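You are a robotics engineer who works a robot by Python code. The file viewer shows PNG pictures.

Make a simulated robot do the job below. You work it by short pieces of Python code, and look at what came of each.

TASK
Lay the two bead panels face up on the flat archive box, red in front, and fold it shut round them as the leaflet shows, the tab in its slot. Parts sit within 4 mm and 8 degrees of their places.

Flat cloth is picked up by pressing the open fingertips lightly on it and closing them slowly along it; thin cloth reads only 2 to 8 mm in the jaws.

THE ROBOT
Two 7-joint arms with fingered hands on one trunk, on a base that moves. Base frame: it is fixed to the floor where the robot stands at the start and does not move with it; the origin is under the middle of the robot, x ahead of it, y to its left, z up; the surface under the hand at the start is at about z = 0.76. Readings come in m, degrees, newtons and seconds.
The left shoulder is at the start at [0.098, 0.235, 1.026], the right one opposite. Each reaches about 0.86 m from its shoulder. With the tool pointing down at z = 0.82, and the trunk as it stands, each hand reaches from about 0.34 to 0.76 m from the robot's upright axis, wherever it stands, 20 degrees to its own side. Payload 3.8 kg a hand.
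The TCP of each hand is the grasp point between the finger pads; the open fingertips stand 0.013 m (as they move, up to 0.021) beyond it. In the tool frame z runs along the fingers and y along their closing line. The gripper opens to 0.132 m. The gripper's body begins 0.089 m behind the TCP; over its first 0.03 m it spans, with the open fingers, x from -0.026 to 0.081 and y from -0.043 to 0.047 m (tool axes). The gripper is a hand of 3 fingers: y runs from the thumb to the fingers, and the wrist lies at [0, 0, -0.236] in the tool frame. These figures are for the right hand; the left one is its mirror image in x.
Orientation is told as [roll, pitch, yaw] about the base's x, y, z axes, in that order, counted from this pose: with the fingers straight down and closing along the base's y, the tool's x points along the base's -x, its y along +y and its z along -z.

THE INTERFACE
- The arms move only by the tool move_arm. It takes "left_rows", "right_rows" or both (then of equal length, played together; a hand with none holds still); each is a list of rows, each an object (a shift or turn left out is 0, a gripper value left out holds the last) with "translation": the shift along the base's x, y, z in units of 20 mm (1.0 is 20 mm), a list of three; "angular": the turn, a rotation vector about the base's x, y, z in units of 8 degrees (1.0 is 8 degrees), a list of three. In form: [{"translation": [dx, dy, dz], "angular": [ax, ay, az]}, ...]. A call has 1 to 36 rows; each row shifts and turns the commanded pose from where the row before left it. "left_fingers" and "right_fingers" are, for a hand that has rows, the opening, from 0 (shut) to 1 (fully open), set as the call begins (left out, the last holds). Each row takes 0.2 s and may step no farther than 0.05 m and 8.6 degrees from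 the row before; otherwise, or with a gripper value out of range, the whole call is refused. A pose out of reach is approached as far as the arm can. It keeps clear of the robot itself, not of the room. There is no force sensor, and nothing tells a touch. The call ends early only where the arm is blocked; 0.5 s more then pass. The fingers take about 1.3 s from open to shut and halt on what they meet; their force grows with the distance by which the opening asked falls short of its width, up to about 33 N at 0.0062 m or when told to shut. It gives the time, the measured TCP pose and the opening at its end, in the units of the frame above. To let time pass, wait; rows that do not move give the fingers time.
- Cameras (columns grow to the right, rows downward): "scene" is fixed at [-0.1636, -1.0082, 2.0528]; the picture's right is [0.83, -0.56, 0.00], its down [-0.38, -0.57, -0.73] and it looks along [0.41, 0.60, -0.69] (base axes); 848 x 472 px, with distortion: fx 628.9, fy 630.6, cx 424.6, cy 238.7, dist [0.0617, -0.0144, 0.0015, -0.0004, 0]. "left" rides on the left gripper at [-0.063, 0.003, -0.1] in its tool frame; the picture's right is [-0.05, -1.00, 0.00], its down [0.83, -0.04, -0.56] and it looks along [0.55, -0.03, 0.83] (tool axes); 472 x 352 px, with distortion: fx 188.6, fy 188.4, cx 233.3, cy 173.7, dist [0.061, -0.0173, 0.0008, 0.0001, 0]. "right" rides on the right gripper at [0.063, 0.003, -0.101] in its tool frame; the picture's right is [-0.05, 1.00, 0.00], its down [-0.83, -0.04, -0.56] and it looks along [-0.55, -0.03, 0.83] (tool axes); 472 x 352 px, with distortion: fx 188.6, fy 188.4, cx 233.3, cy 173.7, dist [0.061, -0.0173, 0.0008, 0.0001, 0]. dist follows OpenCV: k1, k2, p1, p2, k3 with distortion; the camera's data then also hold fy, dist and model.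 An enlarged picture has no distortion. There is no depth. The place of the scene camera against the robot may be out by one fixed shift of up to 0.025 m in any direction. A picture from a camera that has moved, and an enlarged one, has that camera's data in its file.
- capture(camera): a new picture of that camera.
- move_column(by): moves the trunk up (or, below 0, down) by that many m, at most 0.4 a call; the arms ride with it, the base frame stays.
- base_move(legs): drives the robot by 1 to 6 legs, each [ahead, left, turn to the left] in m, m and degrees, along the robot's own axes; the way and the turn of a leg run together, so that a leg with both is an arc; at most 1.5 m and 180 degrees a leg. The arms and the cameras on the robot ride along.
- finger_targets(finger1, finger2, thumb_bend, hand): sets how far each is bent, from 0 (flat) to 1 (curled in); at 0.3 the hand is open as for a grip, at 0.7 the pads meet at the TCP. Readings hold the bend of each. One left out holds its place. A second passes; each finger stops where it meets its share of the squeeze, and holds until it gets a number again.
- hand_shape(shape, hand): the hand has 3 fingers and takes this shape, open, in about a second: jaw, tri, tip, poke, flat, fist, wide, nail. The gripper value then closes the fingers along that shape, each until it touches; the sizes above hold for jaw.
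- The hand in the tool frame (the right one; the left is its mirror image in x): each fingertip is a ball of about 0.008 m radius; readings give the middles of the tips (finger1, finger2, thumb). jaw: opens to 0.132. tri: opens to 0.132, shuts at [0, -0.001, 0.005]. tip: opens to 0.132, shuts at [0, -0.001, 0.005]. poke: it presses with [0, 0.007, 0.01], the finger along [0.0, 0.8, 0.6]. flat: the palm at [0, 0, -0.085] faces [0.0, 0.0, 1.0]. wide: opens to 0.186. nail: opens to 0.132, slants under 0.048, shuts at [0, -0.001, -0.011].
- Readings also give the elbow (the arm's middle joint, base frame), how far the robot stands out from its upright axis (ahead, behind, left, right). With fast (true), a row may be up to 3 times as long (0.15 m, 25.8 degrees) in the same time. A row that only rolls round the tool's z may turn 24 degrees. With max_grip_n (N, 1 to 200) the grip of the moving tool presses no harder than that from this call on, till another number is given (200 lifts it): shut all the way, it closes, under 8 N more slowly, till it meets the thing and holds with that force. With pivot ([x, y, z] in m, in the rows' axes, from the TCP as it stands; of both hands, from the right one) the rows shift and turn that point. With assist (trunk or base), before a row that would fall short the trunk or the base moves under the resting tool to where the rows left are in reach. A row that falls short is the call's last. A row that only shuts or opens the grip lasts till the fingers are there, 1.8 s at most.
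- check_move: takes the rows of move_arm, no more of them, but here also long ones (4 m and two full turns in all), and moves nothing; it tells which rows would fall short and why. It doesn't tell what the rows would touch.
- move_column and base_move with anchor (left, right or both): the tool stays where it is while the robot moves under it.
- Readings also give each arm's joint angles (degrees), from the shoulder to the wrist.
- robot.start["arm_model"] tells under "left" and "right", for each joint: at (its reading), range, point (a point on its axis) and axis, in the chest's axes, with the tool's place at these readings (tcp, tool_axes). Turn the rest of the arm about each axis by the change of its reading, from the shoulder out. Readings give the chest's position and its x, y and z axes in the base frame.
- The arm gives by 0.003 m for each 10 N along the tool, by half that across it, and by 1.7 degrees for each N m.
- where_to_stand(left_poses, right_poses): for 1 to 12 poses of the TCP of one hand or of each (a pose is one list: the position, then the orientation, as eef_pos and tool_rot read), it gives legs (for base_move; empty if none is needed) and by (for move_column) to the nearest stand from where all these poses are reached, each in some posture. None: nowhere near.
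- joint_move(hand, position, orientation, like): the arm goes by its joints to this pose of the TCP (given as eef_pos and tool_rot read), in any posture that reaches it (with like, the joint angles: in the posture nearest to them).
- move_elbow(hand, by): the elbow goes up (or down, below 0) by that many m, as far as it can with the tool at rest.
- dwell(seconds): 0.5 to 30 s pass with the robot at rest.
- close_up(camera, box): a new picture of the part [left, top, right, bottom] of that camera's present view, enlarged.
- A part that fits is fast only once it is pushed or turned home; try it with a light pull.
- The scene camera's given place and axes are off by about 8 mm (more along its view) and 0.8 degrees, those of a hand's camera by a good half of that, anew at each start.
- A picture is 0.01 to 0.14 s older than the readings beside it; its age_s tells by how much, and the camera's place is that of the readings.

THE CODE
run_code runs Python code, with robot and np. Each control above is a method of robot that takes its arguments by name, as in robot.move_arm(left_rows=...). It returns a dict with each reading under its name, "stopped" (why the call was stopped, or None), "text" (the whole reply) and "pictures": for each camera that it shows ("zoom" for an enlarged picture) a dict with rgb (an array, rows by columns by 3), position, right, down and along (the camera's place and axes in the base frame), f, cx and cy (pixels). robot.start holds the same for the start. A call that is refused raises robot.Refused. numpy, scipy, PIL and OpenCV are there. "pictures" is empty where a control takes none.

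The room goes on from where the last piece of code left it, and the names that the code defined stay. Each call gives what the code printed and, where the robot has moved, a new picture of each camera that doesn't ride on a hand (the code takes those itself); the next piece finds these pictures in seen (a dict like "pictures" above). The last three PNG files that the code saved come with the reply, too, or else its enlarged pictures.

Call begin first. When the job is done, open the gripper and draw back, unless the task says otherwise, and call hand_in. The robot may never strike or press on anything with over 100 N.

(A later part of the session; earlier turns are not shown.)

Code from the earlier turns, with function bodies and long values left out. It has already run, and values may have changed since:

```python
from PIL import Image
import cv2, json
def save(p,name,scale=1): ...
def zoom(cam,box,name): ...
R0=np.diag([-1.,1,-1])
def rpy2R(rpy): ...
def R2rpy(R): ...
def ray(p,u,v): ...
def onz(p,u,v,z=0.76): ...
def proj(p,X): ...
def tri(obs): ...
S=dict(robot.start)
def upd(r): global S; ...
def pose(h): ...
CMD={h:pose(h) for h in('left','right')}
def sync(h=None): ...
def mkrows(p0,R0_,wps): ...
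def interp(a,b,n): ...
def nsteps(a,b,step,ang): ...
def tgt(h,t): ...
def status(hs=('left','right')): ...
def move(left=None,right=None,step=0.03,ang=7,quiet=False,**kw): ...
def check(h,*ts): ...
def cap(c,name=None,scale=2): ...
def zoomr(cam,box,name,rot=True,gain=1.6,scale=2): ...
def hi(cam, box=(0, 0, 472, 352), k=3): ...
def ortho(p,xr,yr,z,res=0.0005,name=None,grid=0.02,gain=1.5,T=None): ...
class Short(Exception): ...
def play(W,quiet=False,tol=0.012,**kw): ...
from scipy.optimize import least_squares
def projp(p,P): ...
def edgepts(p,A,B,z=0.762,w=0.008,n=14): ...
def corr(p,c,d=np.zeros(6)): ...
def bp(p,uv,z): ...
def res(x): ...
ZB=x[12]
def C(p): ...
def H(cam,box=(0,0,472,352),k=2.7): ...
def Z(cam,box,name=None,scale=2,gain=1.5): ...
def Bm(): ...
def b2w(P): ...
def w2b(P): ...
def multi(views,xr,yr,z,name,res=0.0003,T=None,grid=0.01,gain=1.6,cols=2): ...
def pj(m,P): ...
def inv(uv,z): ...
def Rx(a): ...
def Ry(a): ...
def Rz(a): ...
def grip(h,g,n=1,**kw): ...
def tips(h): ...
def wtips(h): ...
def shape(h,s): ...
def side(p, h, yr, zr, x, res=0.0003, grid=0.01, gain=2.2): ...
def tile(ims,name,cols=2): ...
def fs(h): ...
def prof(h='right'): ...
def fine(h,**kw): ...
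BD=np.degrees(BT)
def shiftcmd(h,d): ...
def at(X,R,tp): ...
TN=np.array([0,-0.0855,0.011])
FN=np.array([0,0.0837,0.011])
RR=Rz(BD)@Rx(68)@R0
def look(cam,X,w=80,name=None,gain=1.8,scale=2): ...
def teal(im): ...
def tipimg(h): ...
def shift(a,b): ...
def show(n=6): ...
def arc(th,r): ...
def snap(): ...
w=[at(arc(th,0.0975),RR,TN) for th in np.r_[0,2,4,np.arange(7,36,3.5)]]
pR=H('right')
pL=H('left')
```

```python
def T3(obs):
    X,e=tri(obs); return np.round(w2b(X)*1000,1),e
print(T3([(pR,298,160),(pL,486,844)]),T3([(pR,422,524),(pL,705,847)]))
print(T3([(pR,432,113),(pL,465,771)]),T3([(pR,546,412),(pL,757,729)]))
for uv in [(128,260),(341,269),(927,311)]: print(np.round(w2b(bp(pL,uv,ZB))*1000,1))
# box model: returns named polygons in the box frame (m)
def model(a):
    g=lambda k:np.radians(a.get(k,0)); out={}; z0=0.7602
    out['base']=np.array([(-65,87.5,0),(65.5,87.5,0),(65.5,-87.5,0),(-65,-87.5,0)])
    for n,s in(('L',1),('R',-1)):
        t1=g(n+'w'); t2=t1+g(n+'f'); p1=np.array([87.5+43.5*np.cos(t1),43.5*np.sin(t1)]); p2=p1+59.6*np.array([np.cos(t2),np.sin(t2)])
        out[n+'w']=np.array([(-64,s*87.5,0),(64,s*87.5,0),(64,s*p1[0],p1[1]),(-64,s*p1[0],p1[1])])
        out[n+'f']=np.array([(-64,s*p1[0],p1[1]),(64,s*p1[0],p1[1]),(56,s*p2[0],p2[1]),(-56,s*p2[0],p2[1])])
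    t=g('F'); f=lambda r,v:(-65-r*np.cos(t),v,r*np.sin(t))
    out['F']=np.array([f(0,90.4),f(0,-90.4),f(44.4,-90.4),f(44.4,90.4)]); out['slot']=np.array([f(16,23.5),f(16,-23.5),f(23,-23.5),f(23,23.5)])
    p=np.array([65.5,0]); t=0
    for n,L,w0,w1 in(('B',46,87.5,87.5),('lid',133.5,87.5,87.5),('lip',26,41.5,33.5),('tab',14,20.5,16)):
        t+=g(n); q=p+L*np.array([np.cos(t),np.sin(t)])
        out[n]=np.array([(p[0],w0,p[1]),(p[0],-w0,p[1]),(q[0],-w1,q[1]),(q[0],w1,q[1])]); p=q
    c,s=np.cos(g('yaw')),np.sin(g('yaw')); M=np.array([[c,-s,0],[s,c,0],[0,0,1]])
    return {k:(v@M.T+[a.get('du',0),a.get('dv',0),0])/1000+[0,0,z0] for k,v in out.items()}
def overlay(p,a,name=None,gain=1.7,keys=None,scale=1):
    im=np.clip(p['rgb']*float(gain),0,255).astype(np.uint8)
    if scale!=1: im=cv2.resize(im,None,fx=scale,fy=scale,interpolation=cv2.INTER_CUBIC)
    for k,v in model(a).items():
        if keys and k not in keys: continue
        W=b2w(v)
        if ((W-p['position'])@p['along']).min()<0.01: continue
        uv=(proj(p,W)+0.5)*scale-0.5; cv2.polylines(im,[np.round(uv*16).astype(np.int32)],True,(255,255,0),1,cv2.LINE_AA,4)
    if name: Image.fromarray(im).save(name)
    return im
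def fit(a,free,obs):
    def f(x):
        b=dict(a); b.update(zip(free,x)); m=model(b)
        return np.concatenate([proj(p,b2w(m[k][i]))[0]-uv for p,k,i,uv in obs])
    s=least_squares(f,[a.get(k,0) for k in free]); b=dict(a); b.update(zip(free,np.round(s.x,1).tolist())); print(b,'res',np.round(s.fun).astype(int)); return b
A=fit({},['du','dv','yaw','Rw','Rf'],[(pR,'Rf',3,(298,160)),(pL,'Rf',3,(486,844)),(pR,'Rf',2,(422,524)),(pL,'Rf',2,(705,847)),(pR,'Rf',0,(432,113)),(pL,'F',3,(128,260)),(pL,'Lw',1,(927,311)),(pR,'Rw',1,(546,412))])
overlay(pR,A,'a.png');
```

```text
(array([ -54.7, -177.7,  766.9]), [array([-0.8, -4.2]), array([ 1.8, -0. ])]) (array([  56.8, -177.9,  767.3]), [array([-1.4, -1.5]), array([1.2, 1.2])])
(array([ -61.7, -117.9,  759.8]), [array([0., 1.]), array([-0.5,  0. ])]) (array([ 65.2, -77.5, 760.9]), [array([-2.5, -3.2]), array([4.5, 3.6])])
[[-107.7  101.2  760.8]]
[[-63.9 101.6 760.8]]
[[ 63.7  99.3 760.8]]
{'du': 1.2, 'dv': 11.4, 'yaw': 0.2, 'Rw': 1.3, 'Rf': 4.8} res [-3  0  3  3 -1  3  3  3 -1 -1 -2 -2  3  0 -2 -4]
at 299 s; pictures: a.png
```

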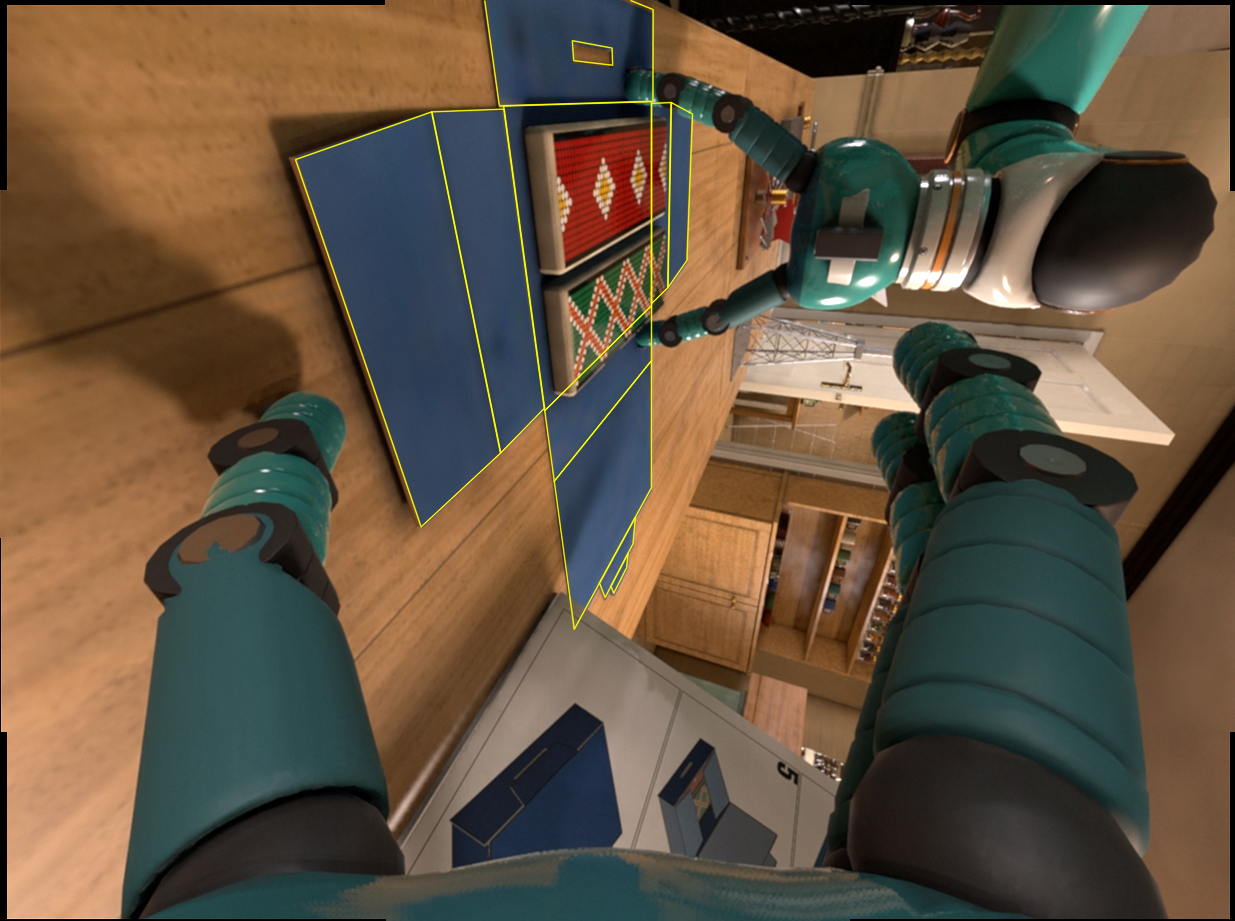

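```python
VH=-0.076
ims=[];ims2=[]
move(right=at(b2w([0,-0.185,0.7612]),RR,TN),step=0.005,quiet=True)
move(right=at(b2w([0,-0.1755,0.7612]),RR,TN),step=0.003,quiet=True); snap()
play({'right':[at(arc(th,0.0990),RR,TN) for th in [3,6,9,12]]},quiet=True); snap()
play({'right':[at(arc(th,r_),RR,TN) for th,r_ in [(15,.0988),(18,.0985),(21,.098),(24,.0975)]]},quiet=True); snap()
show(3); cap('left','c.png');
```

```text
[  -0.  -177.3  760.9] [67.3, -0.2, 6.3] [  0.6 -77.8   3.4]
[  -0.5 -177.8  780.1] [66.9, -0.2, 6.1] [ -0.6 -76.    3.9]
[  -0.2 -167.5  799.3] [67.4, -0.2, 6.2] [  0.3 -73.2   6.1]
at 305 s; pictures: scene, a.png, b.png, c.png
```

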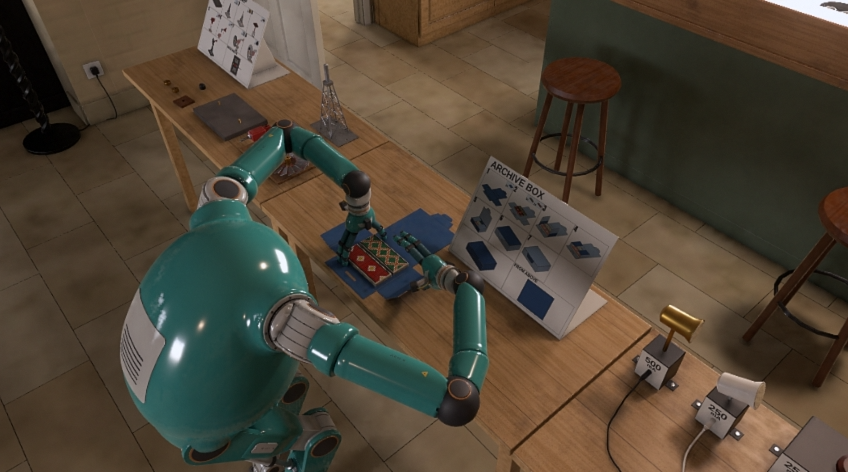

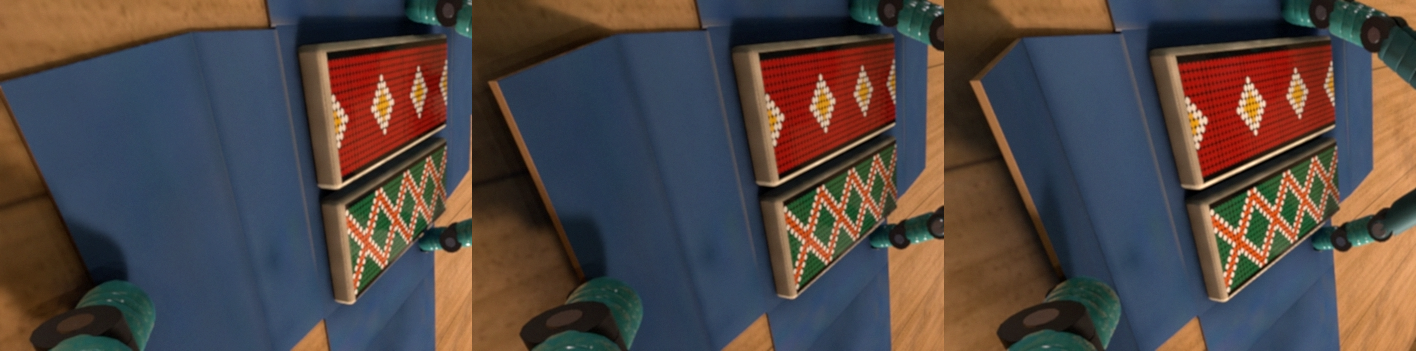

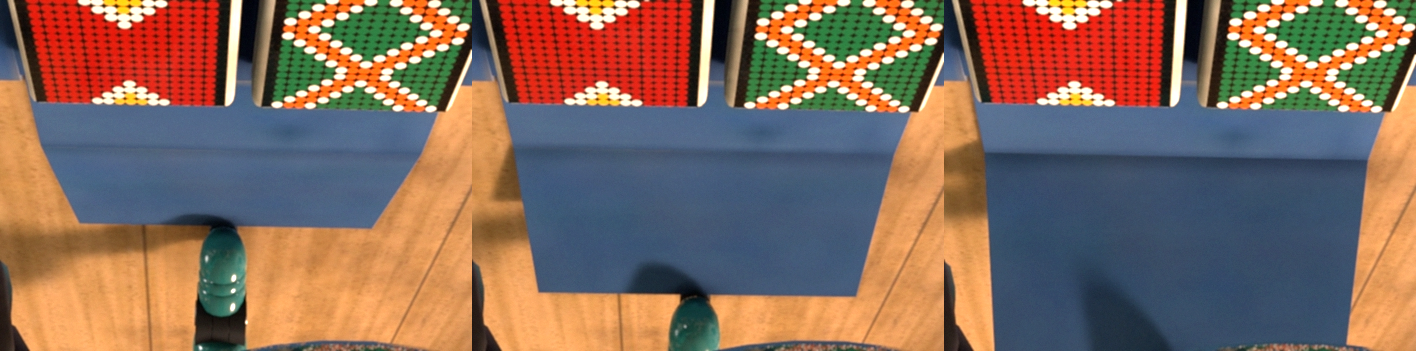

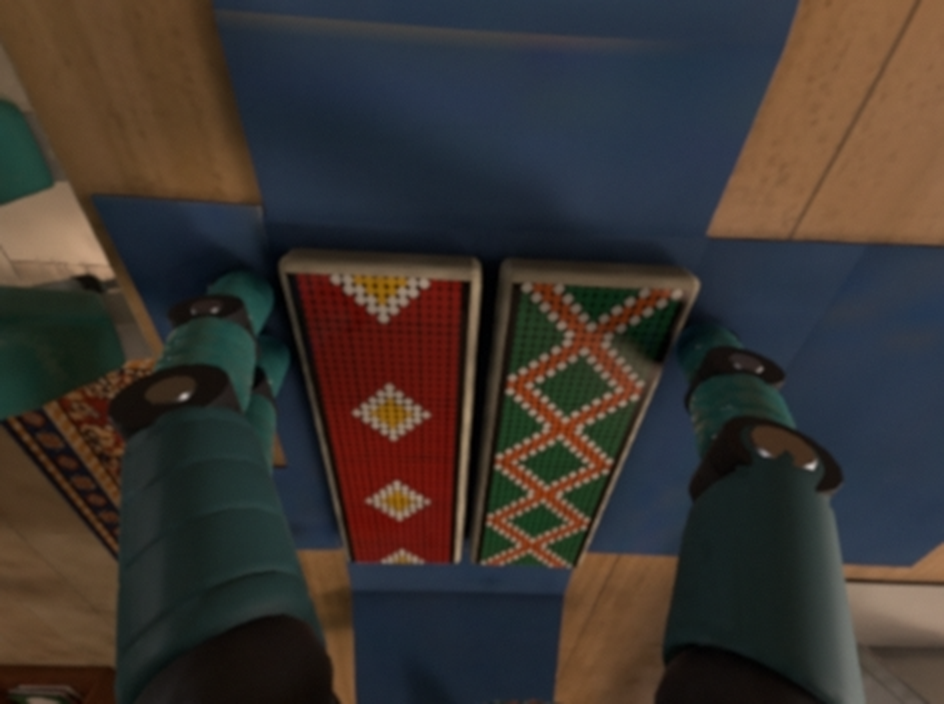

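```python
p0=H('right',(0,0,300,250))
move(right=at(b2w([0,-0.200,0.80]),RR,TN),step=0.008)
move(right=at(b2w([0,-0.205,0.763]),RR,TN),step=0.01)
upd(robot.dwell(seconds=2))
pR=H('right',(0,0,300,250)); save(pR,'a.png'); save(p0,'c.png')
pL=Z('left',[150,245,295,352],'b.png')
```

```text
right [ 0.4401 -0.1076  0.8834] [68.1 -0.3  6.3] err mm [-1.   0.2  0. ] deg [ 0.1 -0.3  0. ] gap 0.131 q [ 64  82 -36 114 144 -52 -73]
right [ 0.4412 -0.1115  0.8455] [68.1 -0.3  6.3] err mm [-0.5  1.3 -0.9] deg [ 0.1 -0.3  0. ] gap 0.131 q [ 62  80 -38 112 144 -52 -78]
at 309 s; pictures: scene, a.png, c.png, b.png
```

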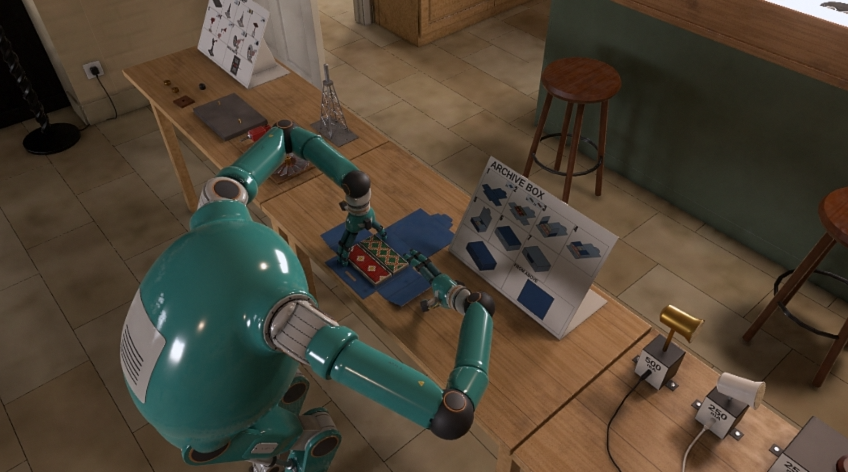

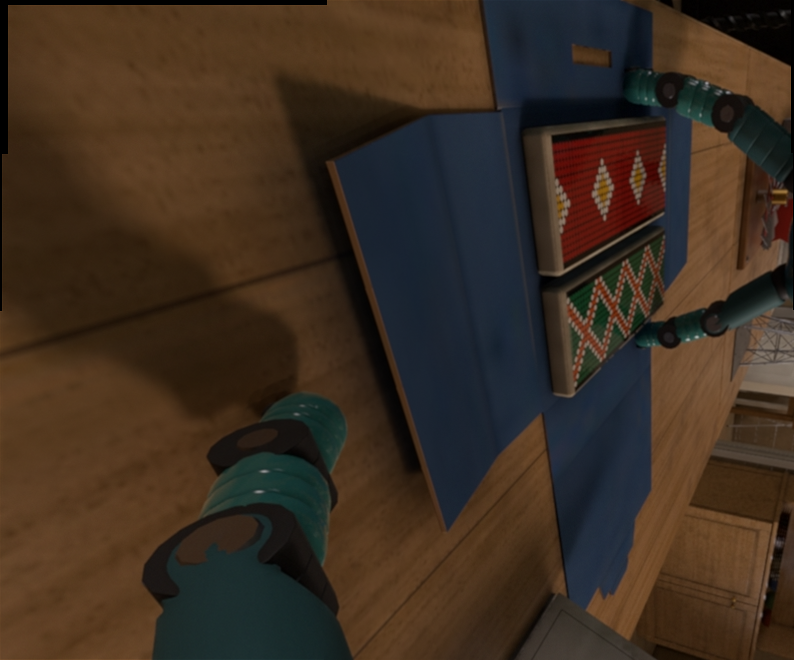

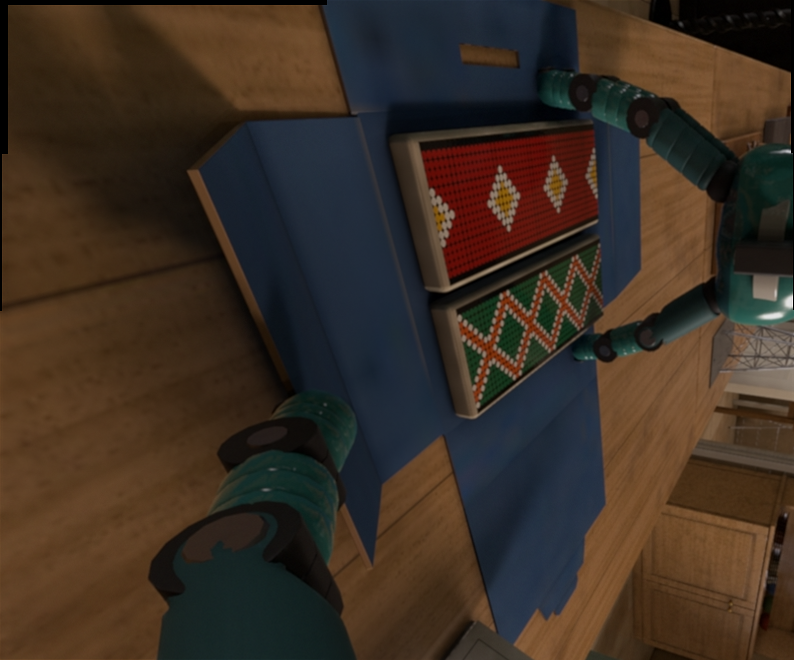

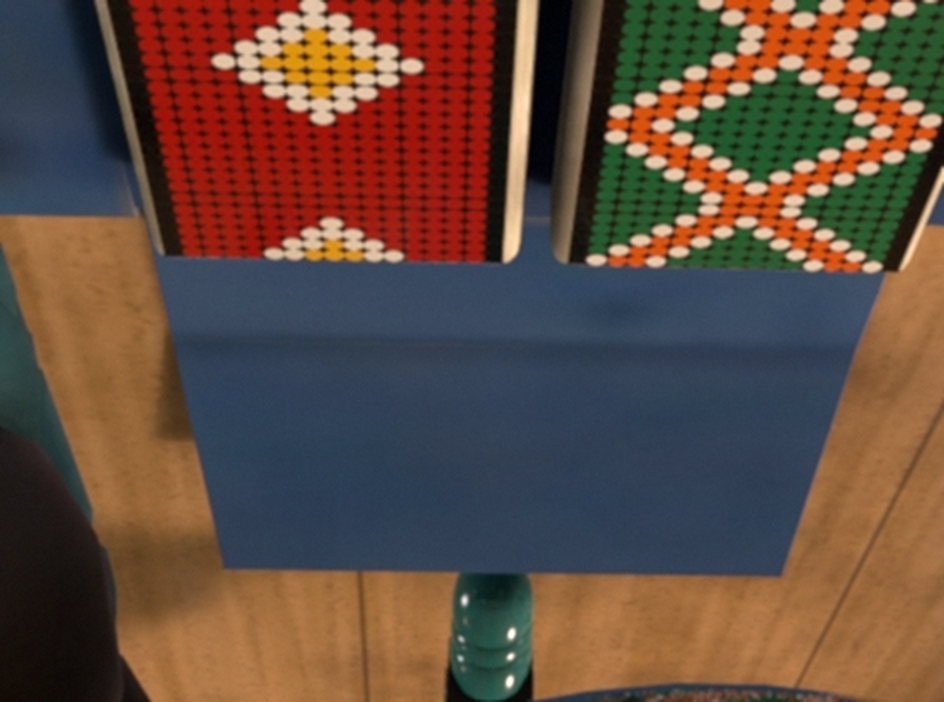

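```python
A0=fit(A,['dv','Rw','Rf'],[(p0,'Rf',3,(198,169)),(p0,'Rf',2,(374,562)),(p0,'Rf',0,(247,123)),(p0,'Rf',1,(381,484)),(p0,'Rw',1,(445,436))])
A=fit(A,['dv','Rw','Rf'],[(pR,'Rf',3,(335,160)),(pR,'Rf',2,(449,530)),(pR,'Rf',0,(431,114)),(pR,'Rf',1,(497,453)),(pR,'Rw',1,(544,413)),(pL,'Rf',3,(112,284)),(pL,'Rf',2,(390,288))])
print(model(A)['Rf']*1000)
```

```text
{'du': 1.2, 'dv': 13.4, 'yaw': 0.2, 'Rw': 4.9, 'Rf': 38.1} res [ 2 -2 -2  3  0 -5  0 -3 -5 -7]
{'du': 1.2, 'dv': 13.6, 'yaw': 0.2, 'Rw': 1.8, 'Rf': 14.5} res [ 0 -1 -4 -3 -1 -2  1 -2 -3 -6  1  2  5  2]
[[ -62.3424 -117.6011  761.5664]
 [  65.6568 -117.1543  761.5664]
 [  57.8565 -174.3863  778.2941]
 [ -54.1428 -174.7773  778.2941]]
at 309 s; pictures: none, as the robot has not moved
```

```python
TB=np.array([0,-0.075,0.004])
def ball(v,z,u=0): return b2w([u/1000,v/1000,0.7602+z/1000])
def path(h,pts,R,tp,step=0.003,**kw):
    w=[];a=CMD[h]
    for X in pts:
        b=at(X,R,tp); w+=interp(a,b,nsteps(a,b,step,5)); a=b
    return play({h:w},**kw)
ims=[]
def snapR(): ims.append(Z('right',[0,0,330,246])['rgb']); P,R=pose('right'); print(np.round(w2b(P+R@TB)*1000-[0,0,760.2],1),S['right_tool_rot'])
def showR(name='a.png',cols=3): tile([np.clip(i*1.8,0,255).astype(np.uint8) for i in ims],name,cols)
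path('right',[ball(-186,12.5),ball(-181.5,12.8),ball(-178,22),ball(-172,28)],RR,TB,quiet=True); snapR()
path('right',[ball(-160,28)],RR,TB,quiet=True); snapR()
path('right',[ball(-145,28)],RR,TB,quiet=True); snapR()
showR(); cap('left','b.png');
```

```text
[  -0.1 -171.    27.4] [68.0, -0.3, 6.3]
[  -0.5 -157.8   29. ] [68.0, -0.3, 6.3]
[  -0.4 -144.8   27.9] [68.0, -0.3, 6.2]
at 316 s; pictures: scene, a.png, b.png
```

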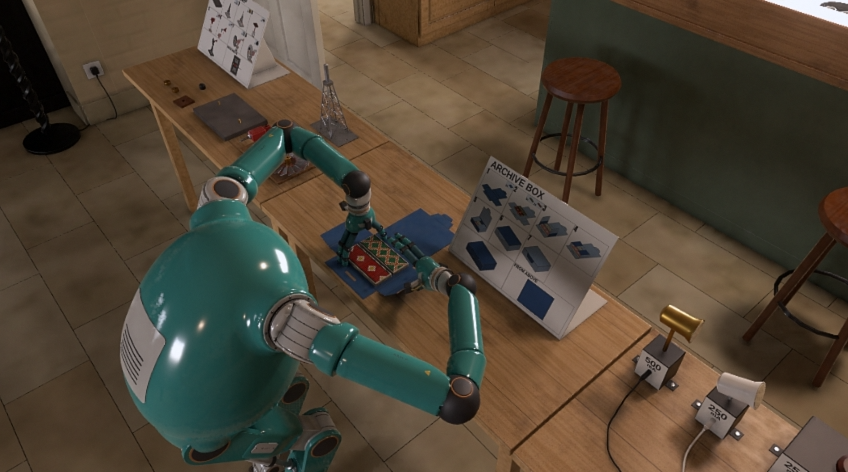

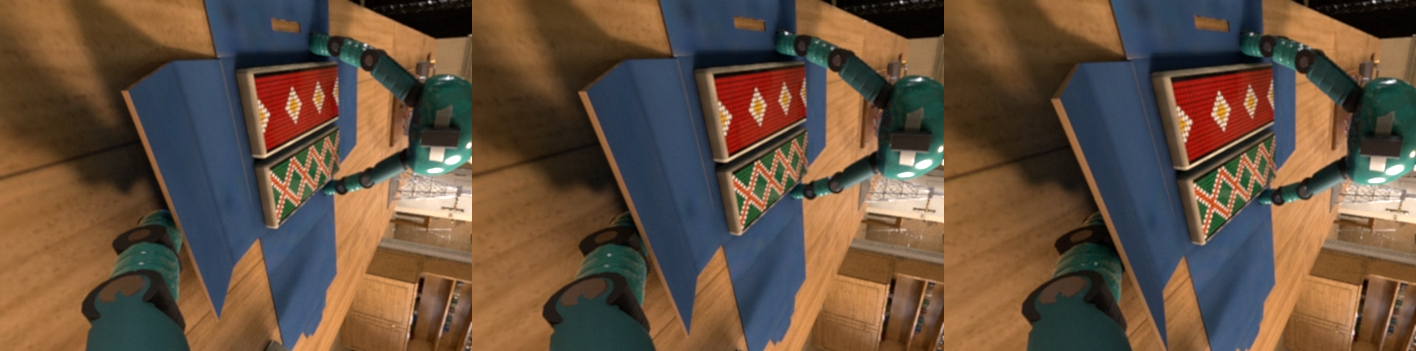

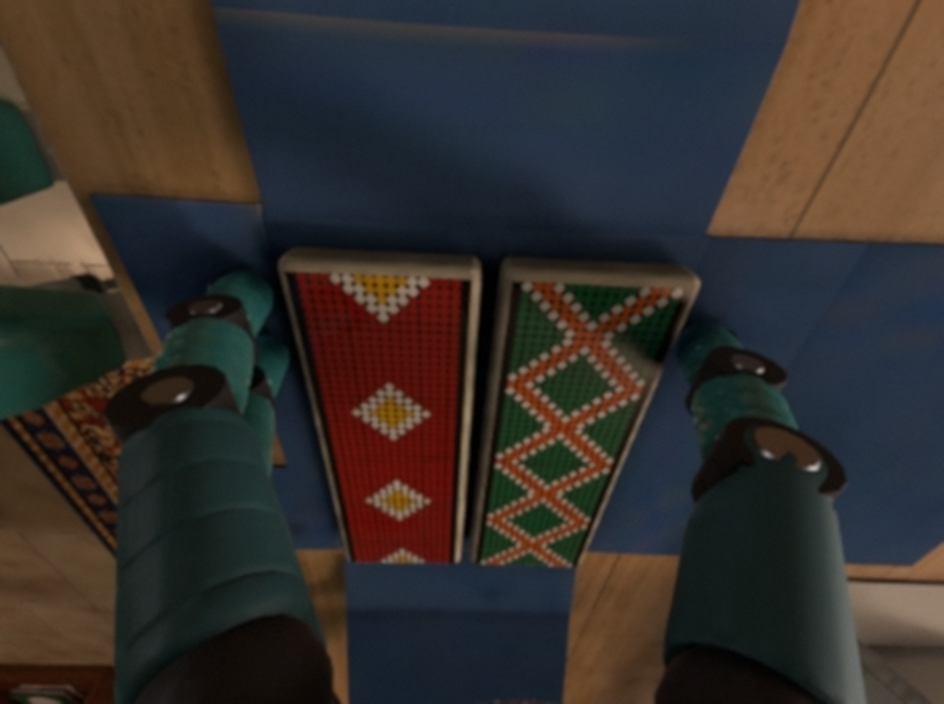

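```python
def wallpt(th,rho,off=10,vh=-74,s=-1):
    t=np.radians(th); return ball(vh+s*(rho*np.cos(t)+off*np.sin(t)),rho*np.sin(t)-off*np.cos(t))
def pol(a,r,vh=-74,s=-1): return ball(vh+s*r*np.cos(np.radians(a)),r*np.sin(np.radians(a)))
ims=[]
path('right',[pol(a,76) for a in (30,40,50,58)],RR,TB,quiet=True); snapR()
path('right',[wallpt(62,38)],RR,TB,quiet=True); snapR()
path('right',[wallpt(a,36) for a in (70,80,90)],RR,TB,quiet=True); snapR()
showR(); cap('left','b.png');
```

```text
[   0.2 -114.4   64.4] [68.1, -0.3, 6.2]
[  -0.4 -100.2   28.5] [67.8, -0.4, 6.1]
[ -0.7 -84.9  36.3] [67.9, -0.3, 6.2]
at 325 s; pictures: scene, a.png, b.png
```

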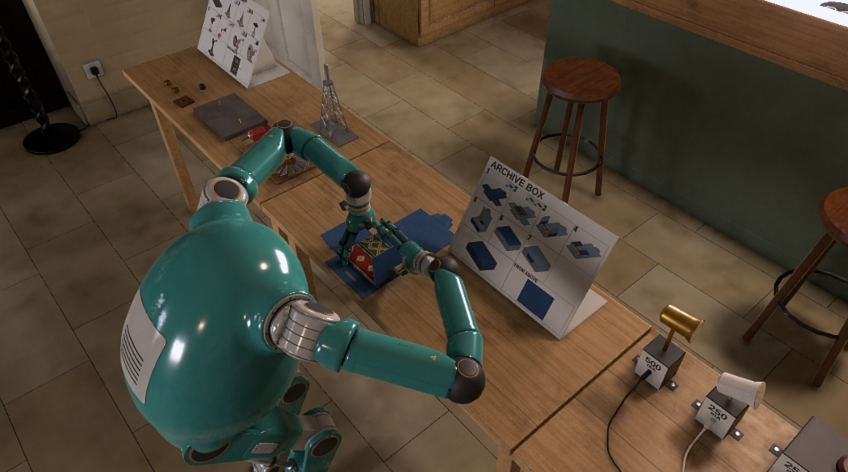

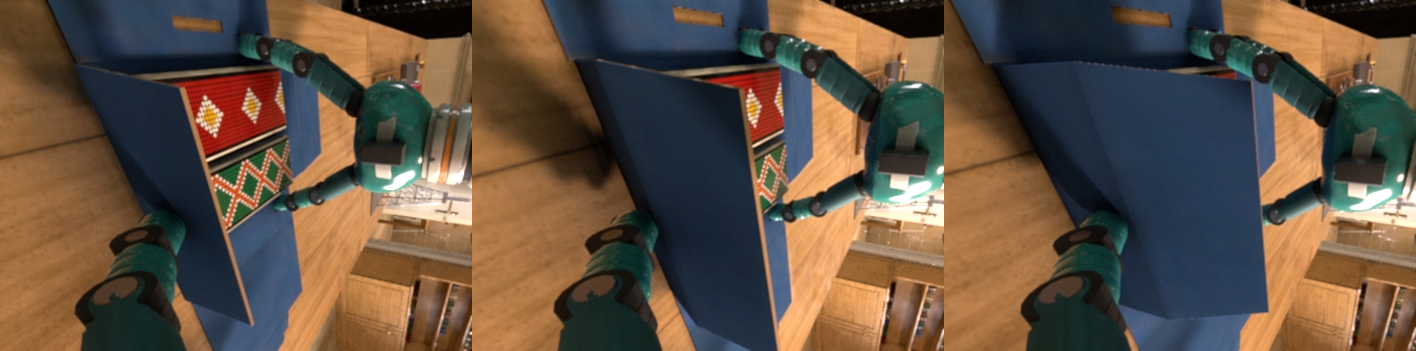

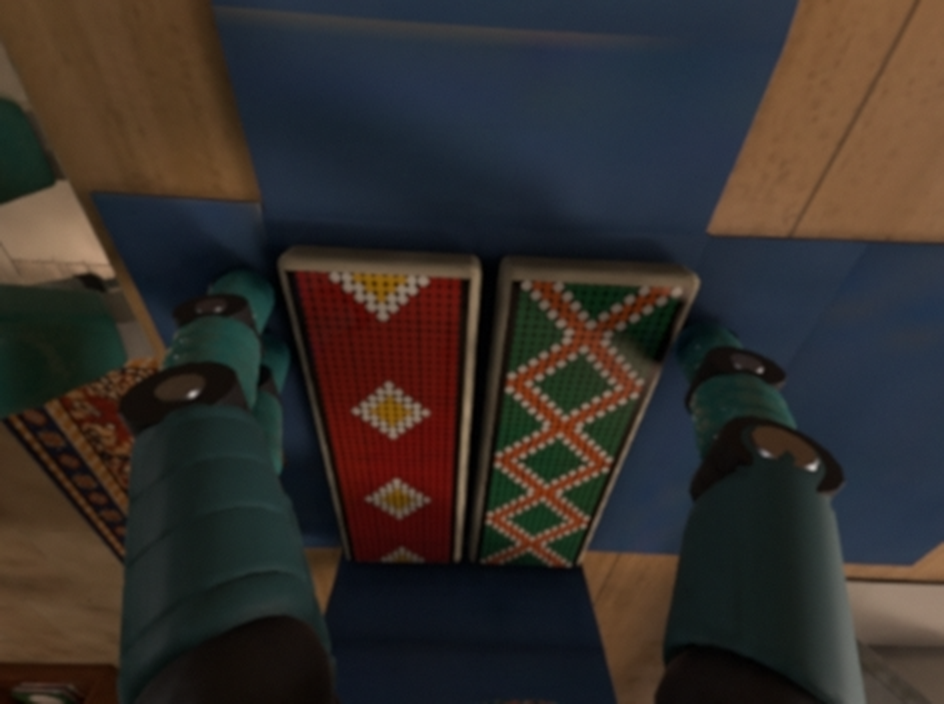

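```python
fs('left'); print(w2b(wtips('left')))
path('right',[wallpt(a,36) for a in (98,106)],RR,TB,quiet=True)
upd(robot.dwell(seconds=1))
p0=H('right',(0,0,330,250)); save(p0,'a.png')
path('right',[wallpt(a,36) for a in (95,85,70)]+[ball(-125,34)],RR,TB,quiet=True)
upd(robot.dwell(seconds=2))
pR=H('right',(0,0,330,250)); save(pR,'b.png'); pL=H('left'); save(pL,'c.png')
```

```text
left jaw 0.1311 [0.3, 0.3, 0.31] [[-12.7, 73.1, 5.9], [11.9, 74.7, 6.5], [0.5, -75.3, 3.5]]
[[-0.0715  0.0772  0.768 ]
 [-0.0731  0.0526  0.7675]
 [ 0.0769  0.0638  0.7699]]
at 334 s; pictures: scene, a.png, b.png, c.png
```

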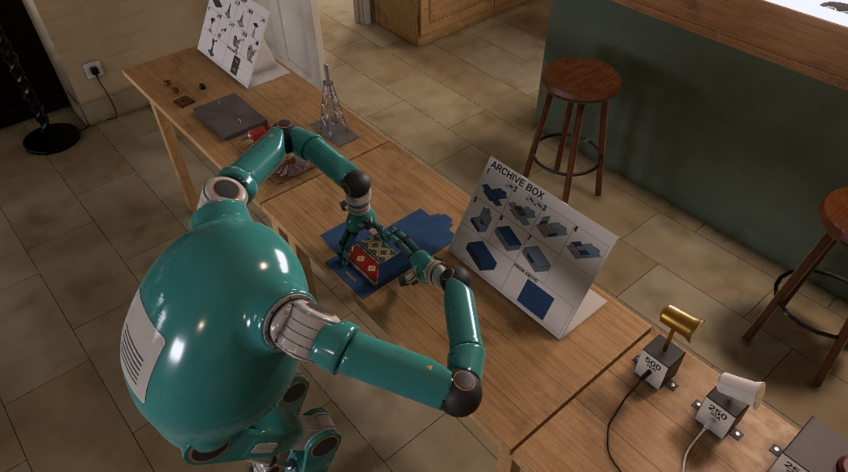

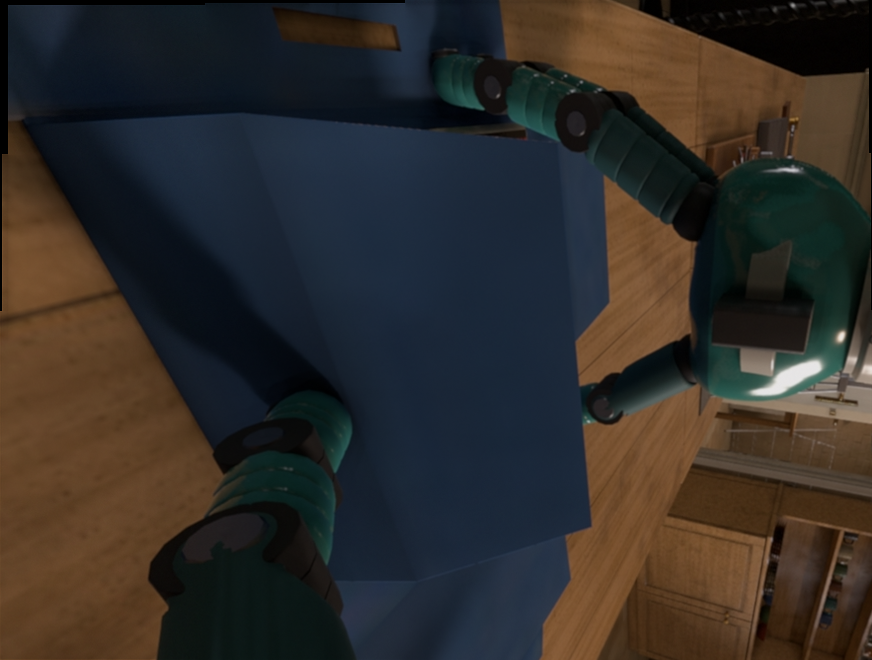

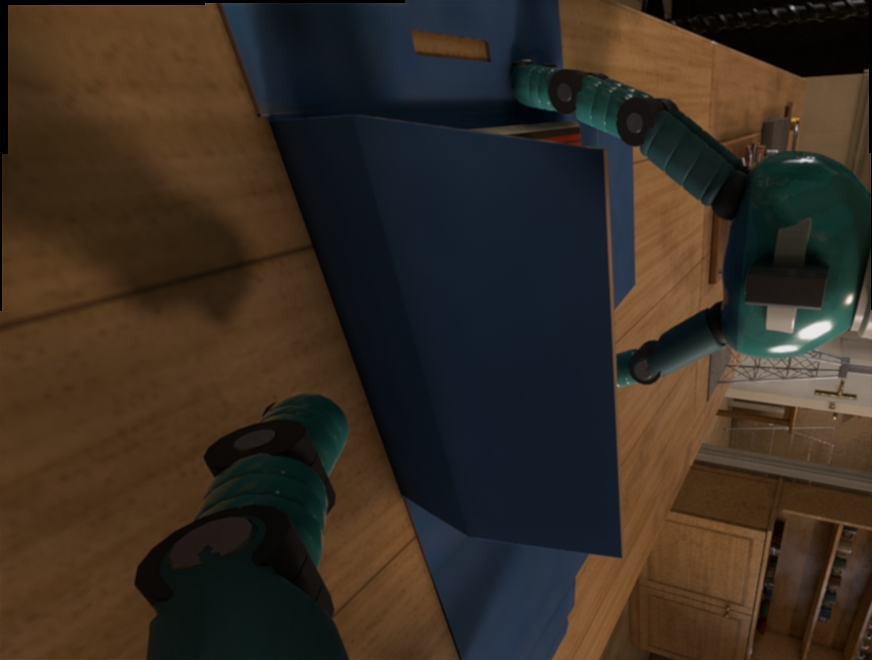

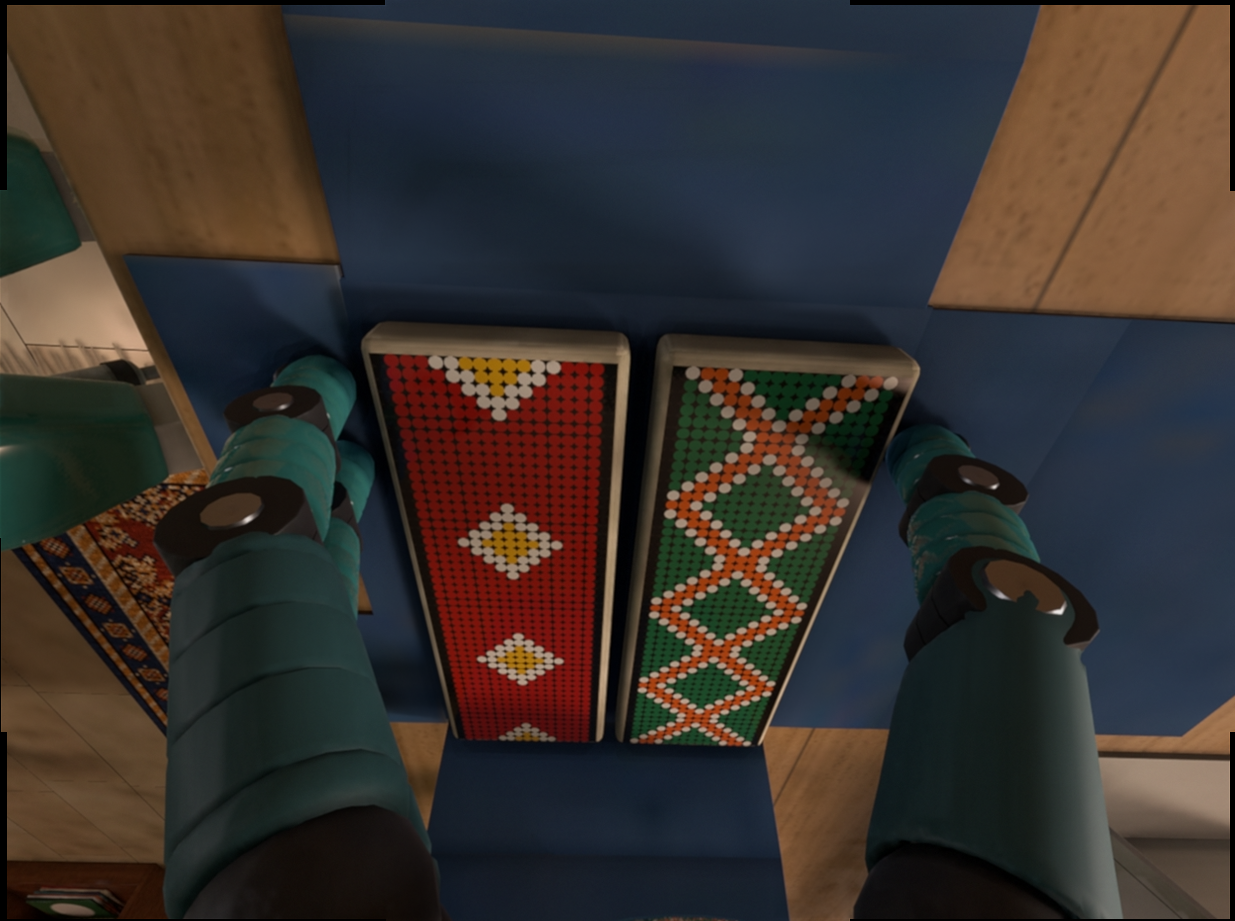

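```python
A.update(Rw=100,Rf=20)
A0=fit(A,['dv','Rw','Rf'],[(p0,'Rf',3,(556,140)),(p0,'Rf',2,(591,526)),(p0,'Rf',0,(244,112)),(p0,'Rf',1,(416,580)),(p0,'Rw',0,(26,125))])
A=fit(A,['dv','Rw','Rf'],[(pR,'Rf',3,(604,150)),(pR,'Rf',2,(623,557)),(pR,'Rf',0,(359,116)),(pR,'Rf',1,(469,535)),(pR,'Rw',1,(404,496)),(pR,'Rw',0,(272,121)),(pL,'Rf',0,(428,850)),(pL,'Rf',1,(781,857))])
overlay(pR,A,'a.png');
```

```text
{'du': 1.2, 'dv': 14.6, 'yaw': 0.2, 'Rw': 110.5, 'Rf': 13.7} res [-1  3 -2  0 -2  1 -1 -5  1 -1]
{'du': 1.2, 'dv': 13.8, 'yaw': 0.2, 'Rw': 74.6, 'Rf': 16.8} res [ -1   2  -3  -3  -2  -1   0  -3  -3  -5   0  -2 -11   4   1   3]
at 334 s; pictures: a.png
```

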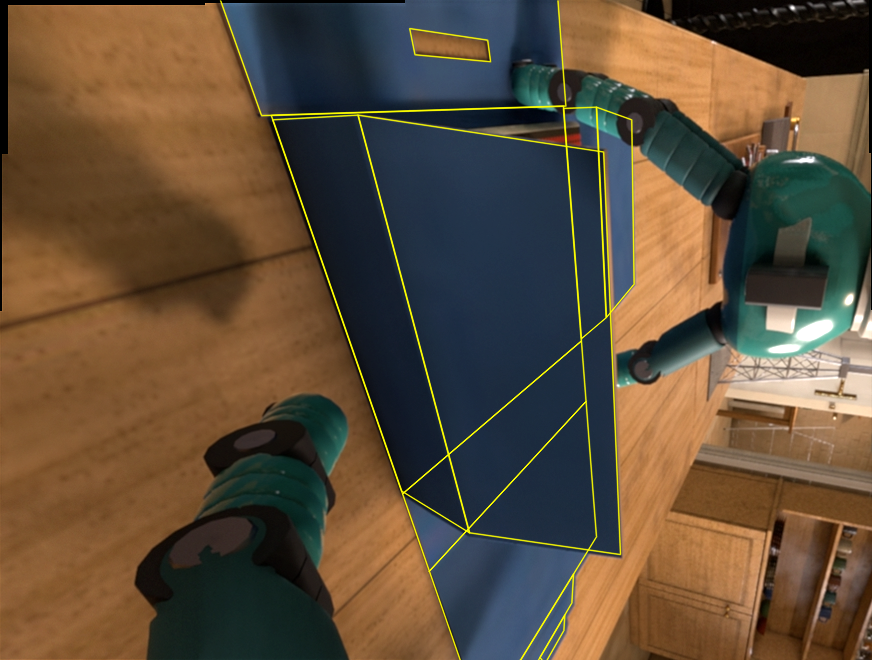

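```python
path('right',[wallpt(a,36) for a in (75,90,98,106)],RR,TB,quiet=True)
upd(robot.dwell(seconds=20))
p0=H('right',(0,0,330,250)); 
path('right',[wallpt(a,36) for a in (95,85,70)]+[ball(-125,34)],RR,TB,quiet=True)
upd(robot.dwell(seconds=2))
pR2=H('right',(0,0,330,250))
tile([overlay(p0,A0,keys=['Rw','Rf','F','slot']),overlay(pR2,A,keys=['Rw','Rf','F','slot'])],'a.png')
```

```text
at 364 s; pictures: scene, a.png
```

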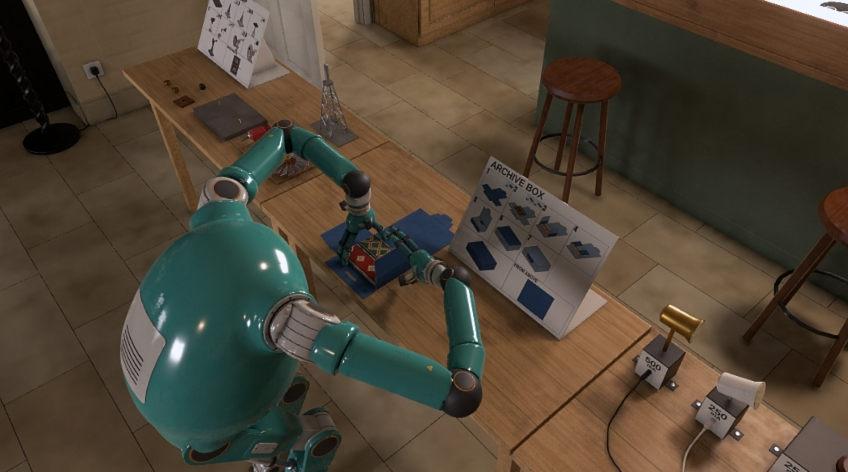

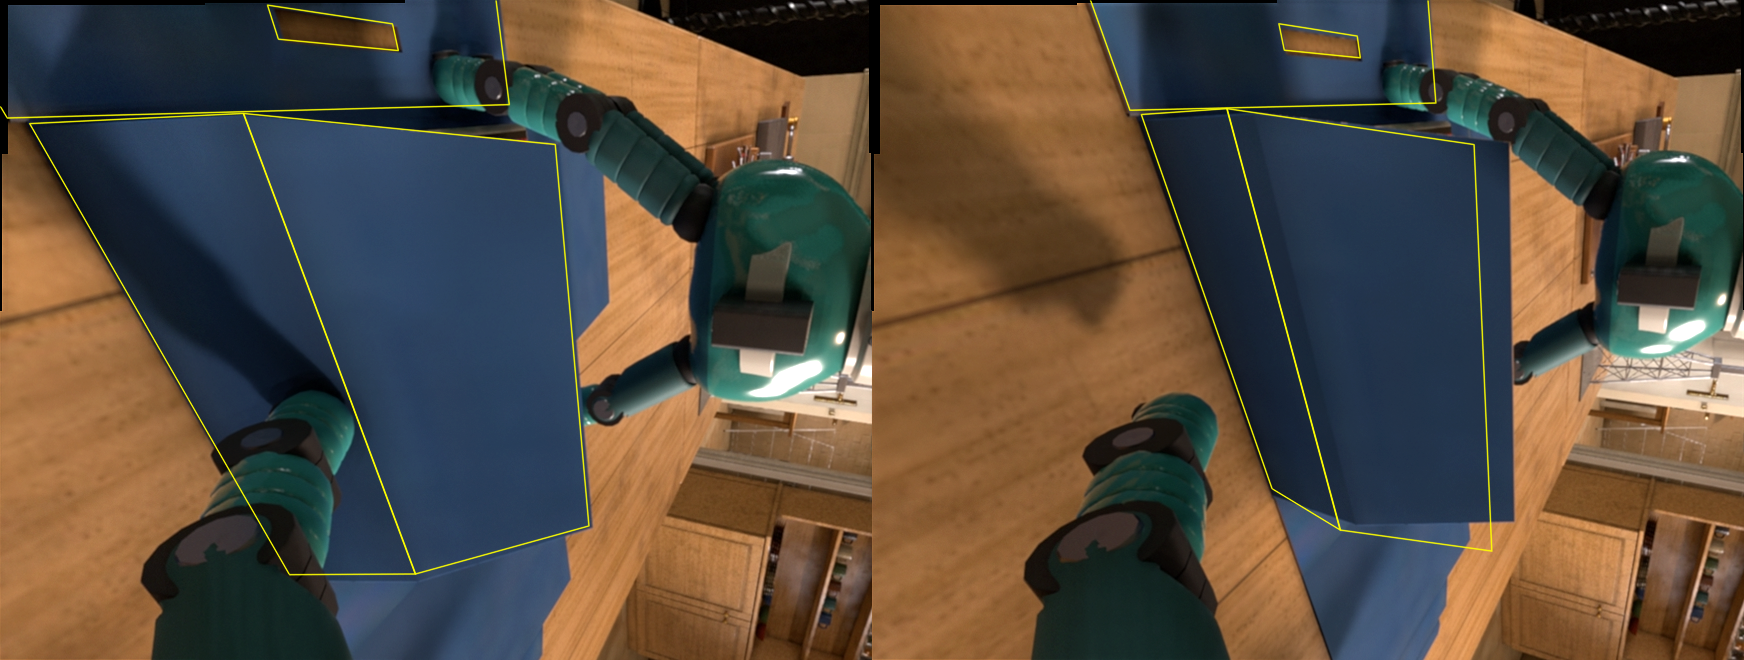

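```python
A=fit(A,['du','dv','Rw','Rf'],[(pR2,'Rf',3,(637,142)),(pR2,'Rf',2,(642,521)),(pR2,'Rf',0,(377,113)),(pR2,'Rf',1,(484,524)),(pR2,'Rw',1,(404,496)),(pR2,'Rw',0,(272,121))])
upd(robot.dwell(seconds=30))
pR3=H('right',(0,0,330,250))
d=np.abs(pR3['rgb'][:650,:860].astype(int)-pR2['rgb'][:650,:860].astype(int)); Image.fromarray(np.clip(d*5,0,255).astype(np.uint8)).resize((430,325)).save('a.png')
```

```text
{'du': 2.6, 'dv': 13.7, 'yaw': 0.2, 'Rw': 83.3, 'Rf': 19.5} res [-5  3 -4 -3  4  1 -3 -2 -4 -5 -1 -1]
at 394 s; pictures: scene, a.png
```

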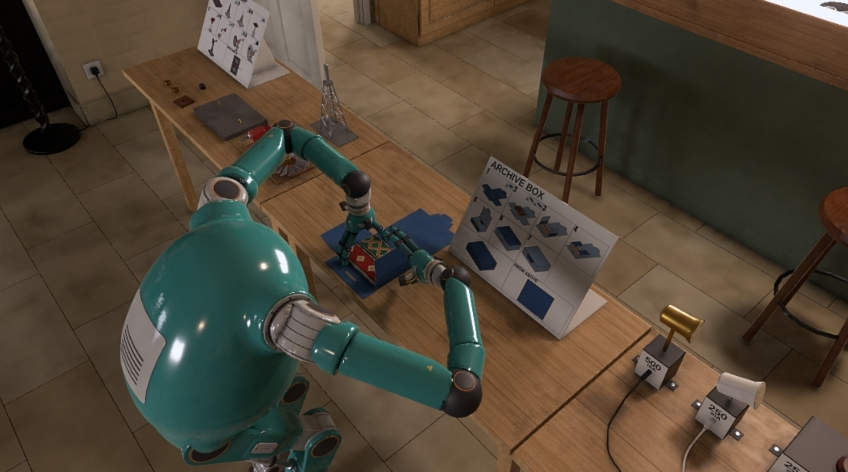

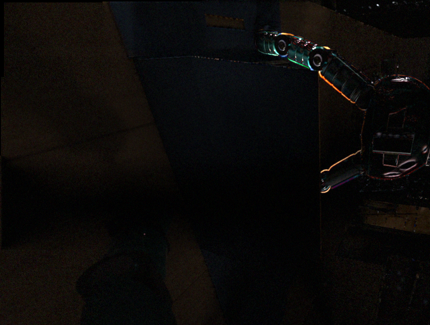

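```python
path('right',[wallpt(a,36) for a in (80,90,98,106,112)],RR,TB,quiet=True)
upd(robot.dwell(seconds=20))
path('right',[wallpt(a,36) for a in (100,90,80)]+[ball(-125,34)],RR,TB,quiet=True)
upd(robot.dwell(seconds=2))
pR=H('right',(0,0,330,250)); pL=H('left',(100,200,380,352))
overlay(pR,dict(A,Rw=90,Rf=17),'a.png',keys=['Rw','Rf','F','slot']); overlay(pL,dict(A,Rw=90,Rf=17),'b.png',keys=['Rw','Rf','F','slot']);
```

```text
at 426 s; pictures: scene, a.png, b.png
```

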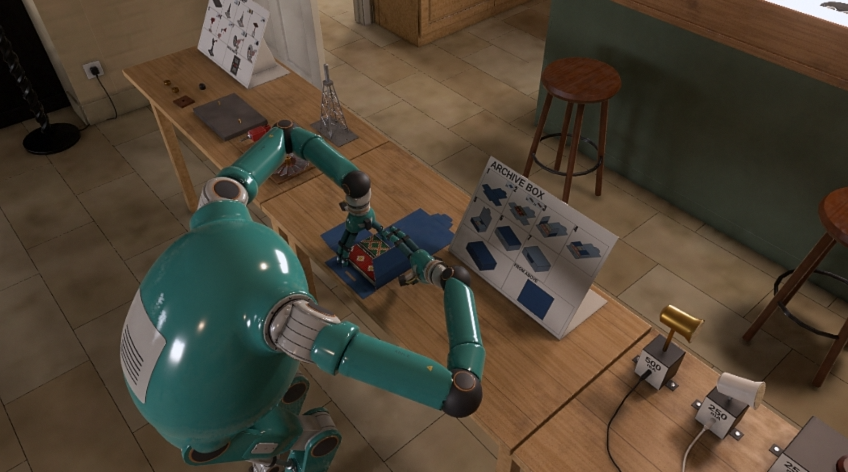

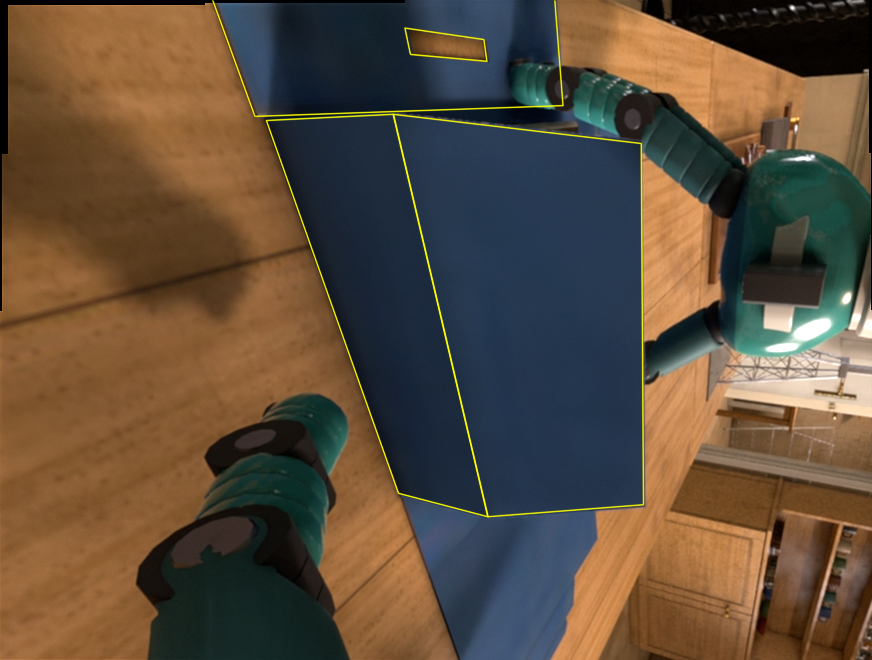

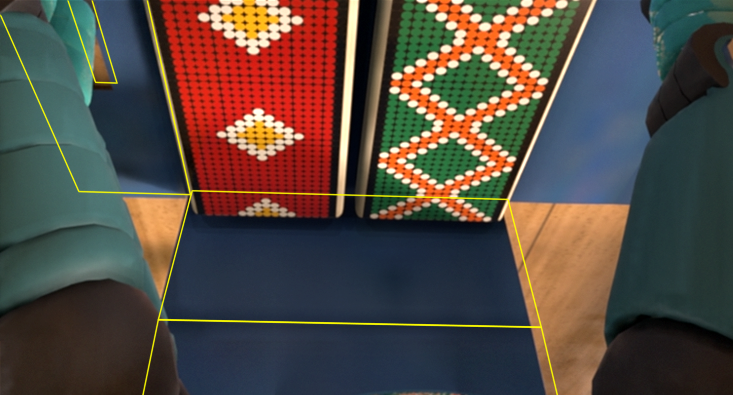

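```python
A.update(Rw=90,Rf=17,du=1.5,dv=13.8)
move(right=at(ball(-170,90),RR,TB),left=(b2w([0,0.065,0.80]),None),step=0.01)
RL=Rz(BD)@Rx(-68)@R0
move(left=(b2w([0,0.18,0.88]),None),right=(b2w([0.02,-0.15,0.93]),[0,0,BD]))
check('left',(b2w([0,0.22,0.90]),[0,0,BD]),at(b2w([0,0.225,0.82]),RL,FN),at(b2w([0,0.225,0.76]),RL,FN),at(b2w([0,0.09,0.80]),RL,FN))
check('right',(b2w([0.093,0.014,0.93]),[0,0,BD]),(b2w([0.093,0.014,0.772]),[0,0,BD]));
```

```text
left [0.4158 0.1339 0.7995] [ 0.   0.1 96.2] err mm [ 1.3 -0.  -0.5] deg [-0.1 -0.  -0.1] gap 0.132 q [104  65 -65 126 -90  92  91]
right [ 0.437  -0.0744  0.9227] [68.  -0.4  6.2] err mm [-0.6  1.   1.5] deg [ 0.  -0.4 -0.1] gap 0.1305 q [ 73  81 -38 118 142 -49 -64]
left [0.4044 0.2487 0.8789] [ 0.   0.2 96.2] err mm [ 2.4  0.5 -1.1] deg [-0.2 -0.  -0.1] gap 0.132 q [102  89 -56 130 -76  93  73]
right [ 0.457  -0.077   0.9318] [ 0.  -0.1  6.4] err mm [-0.9  0.6  1.8] deg [ 0.  -0.1  0.1] gap 0.1305 q [123  56 -66 108 105 -99 -15]
every row is in reach
left fingertips at the last pose, as now bent (base frame): [[0.424, 0.162, 0.811], [0.4, 0.159, 0.811], [0.418, 0.106, 0.949]]
every row is in reach
right fingertips at the last pose, as now bent (base frame): [[0.491, 0.166, 0.769], [0.515, 0.169, 0.769], [0.52, 0.02, 0.77]]
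at 430 s; pictures: scene
```

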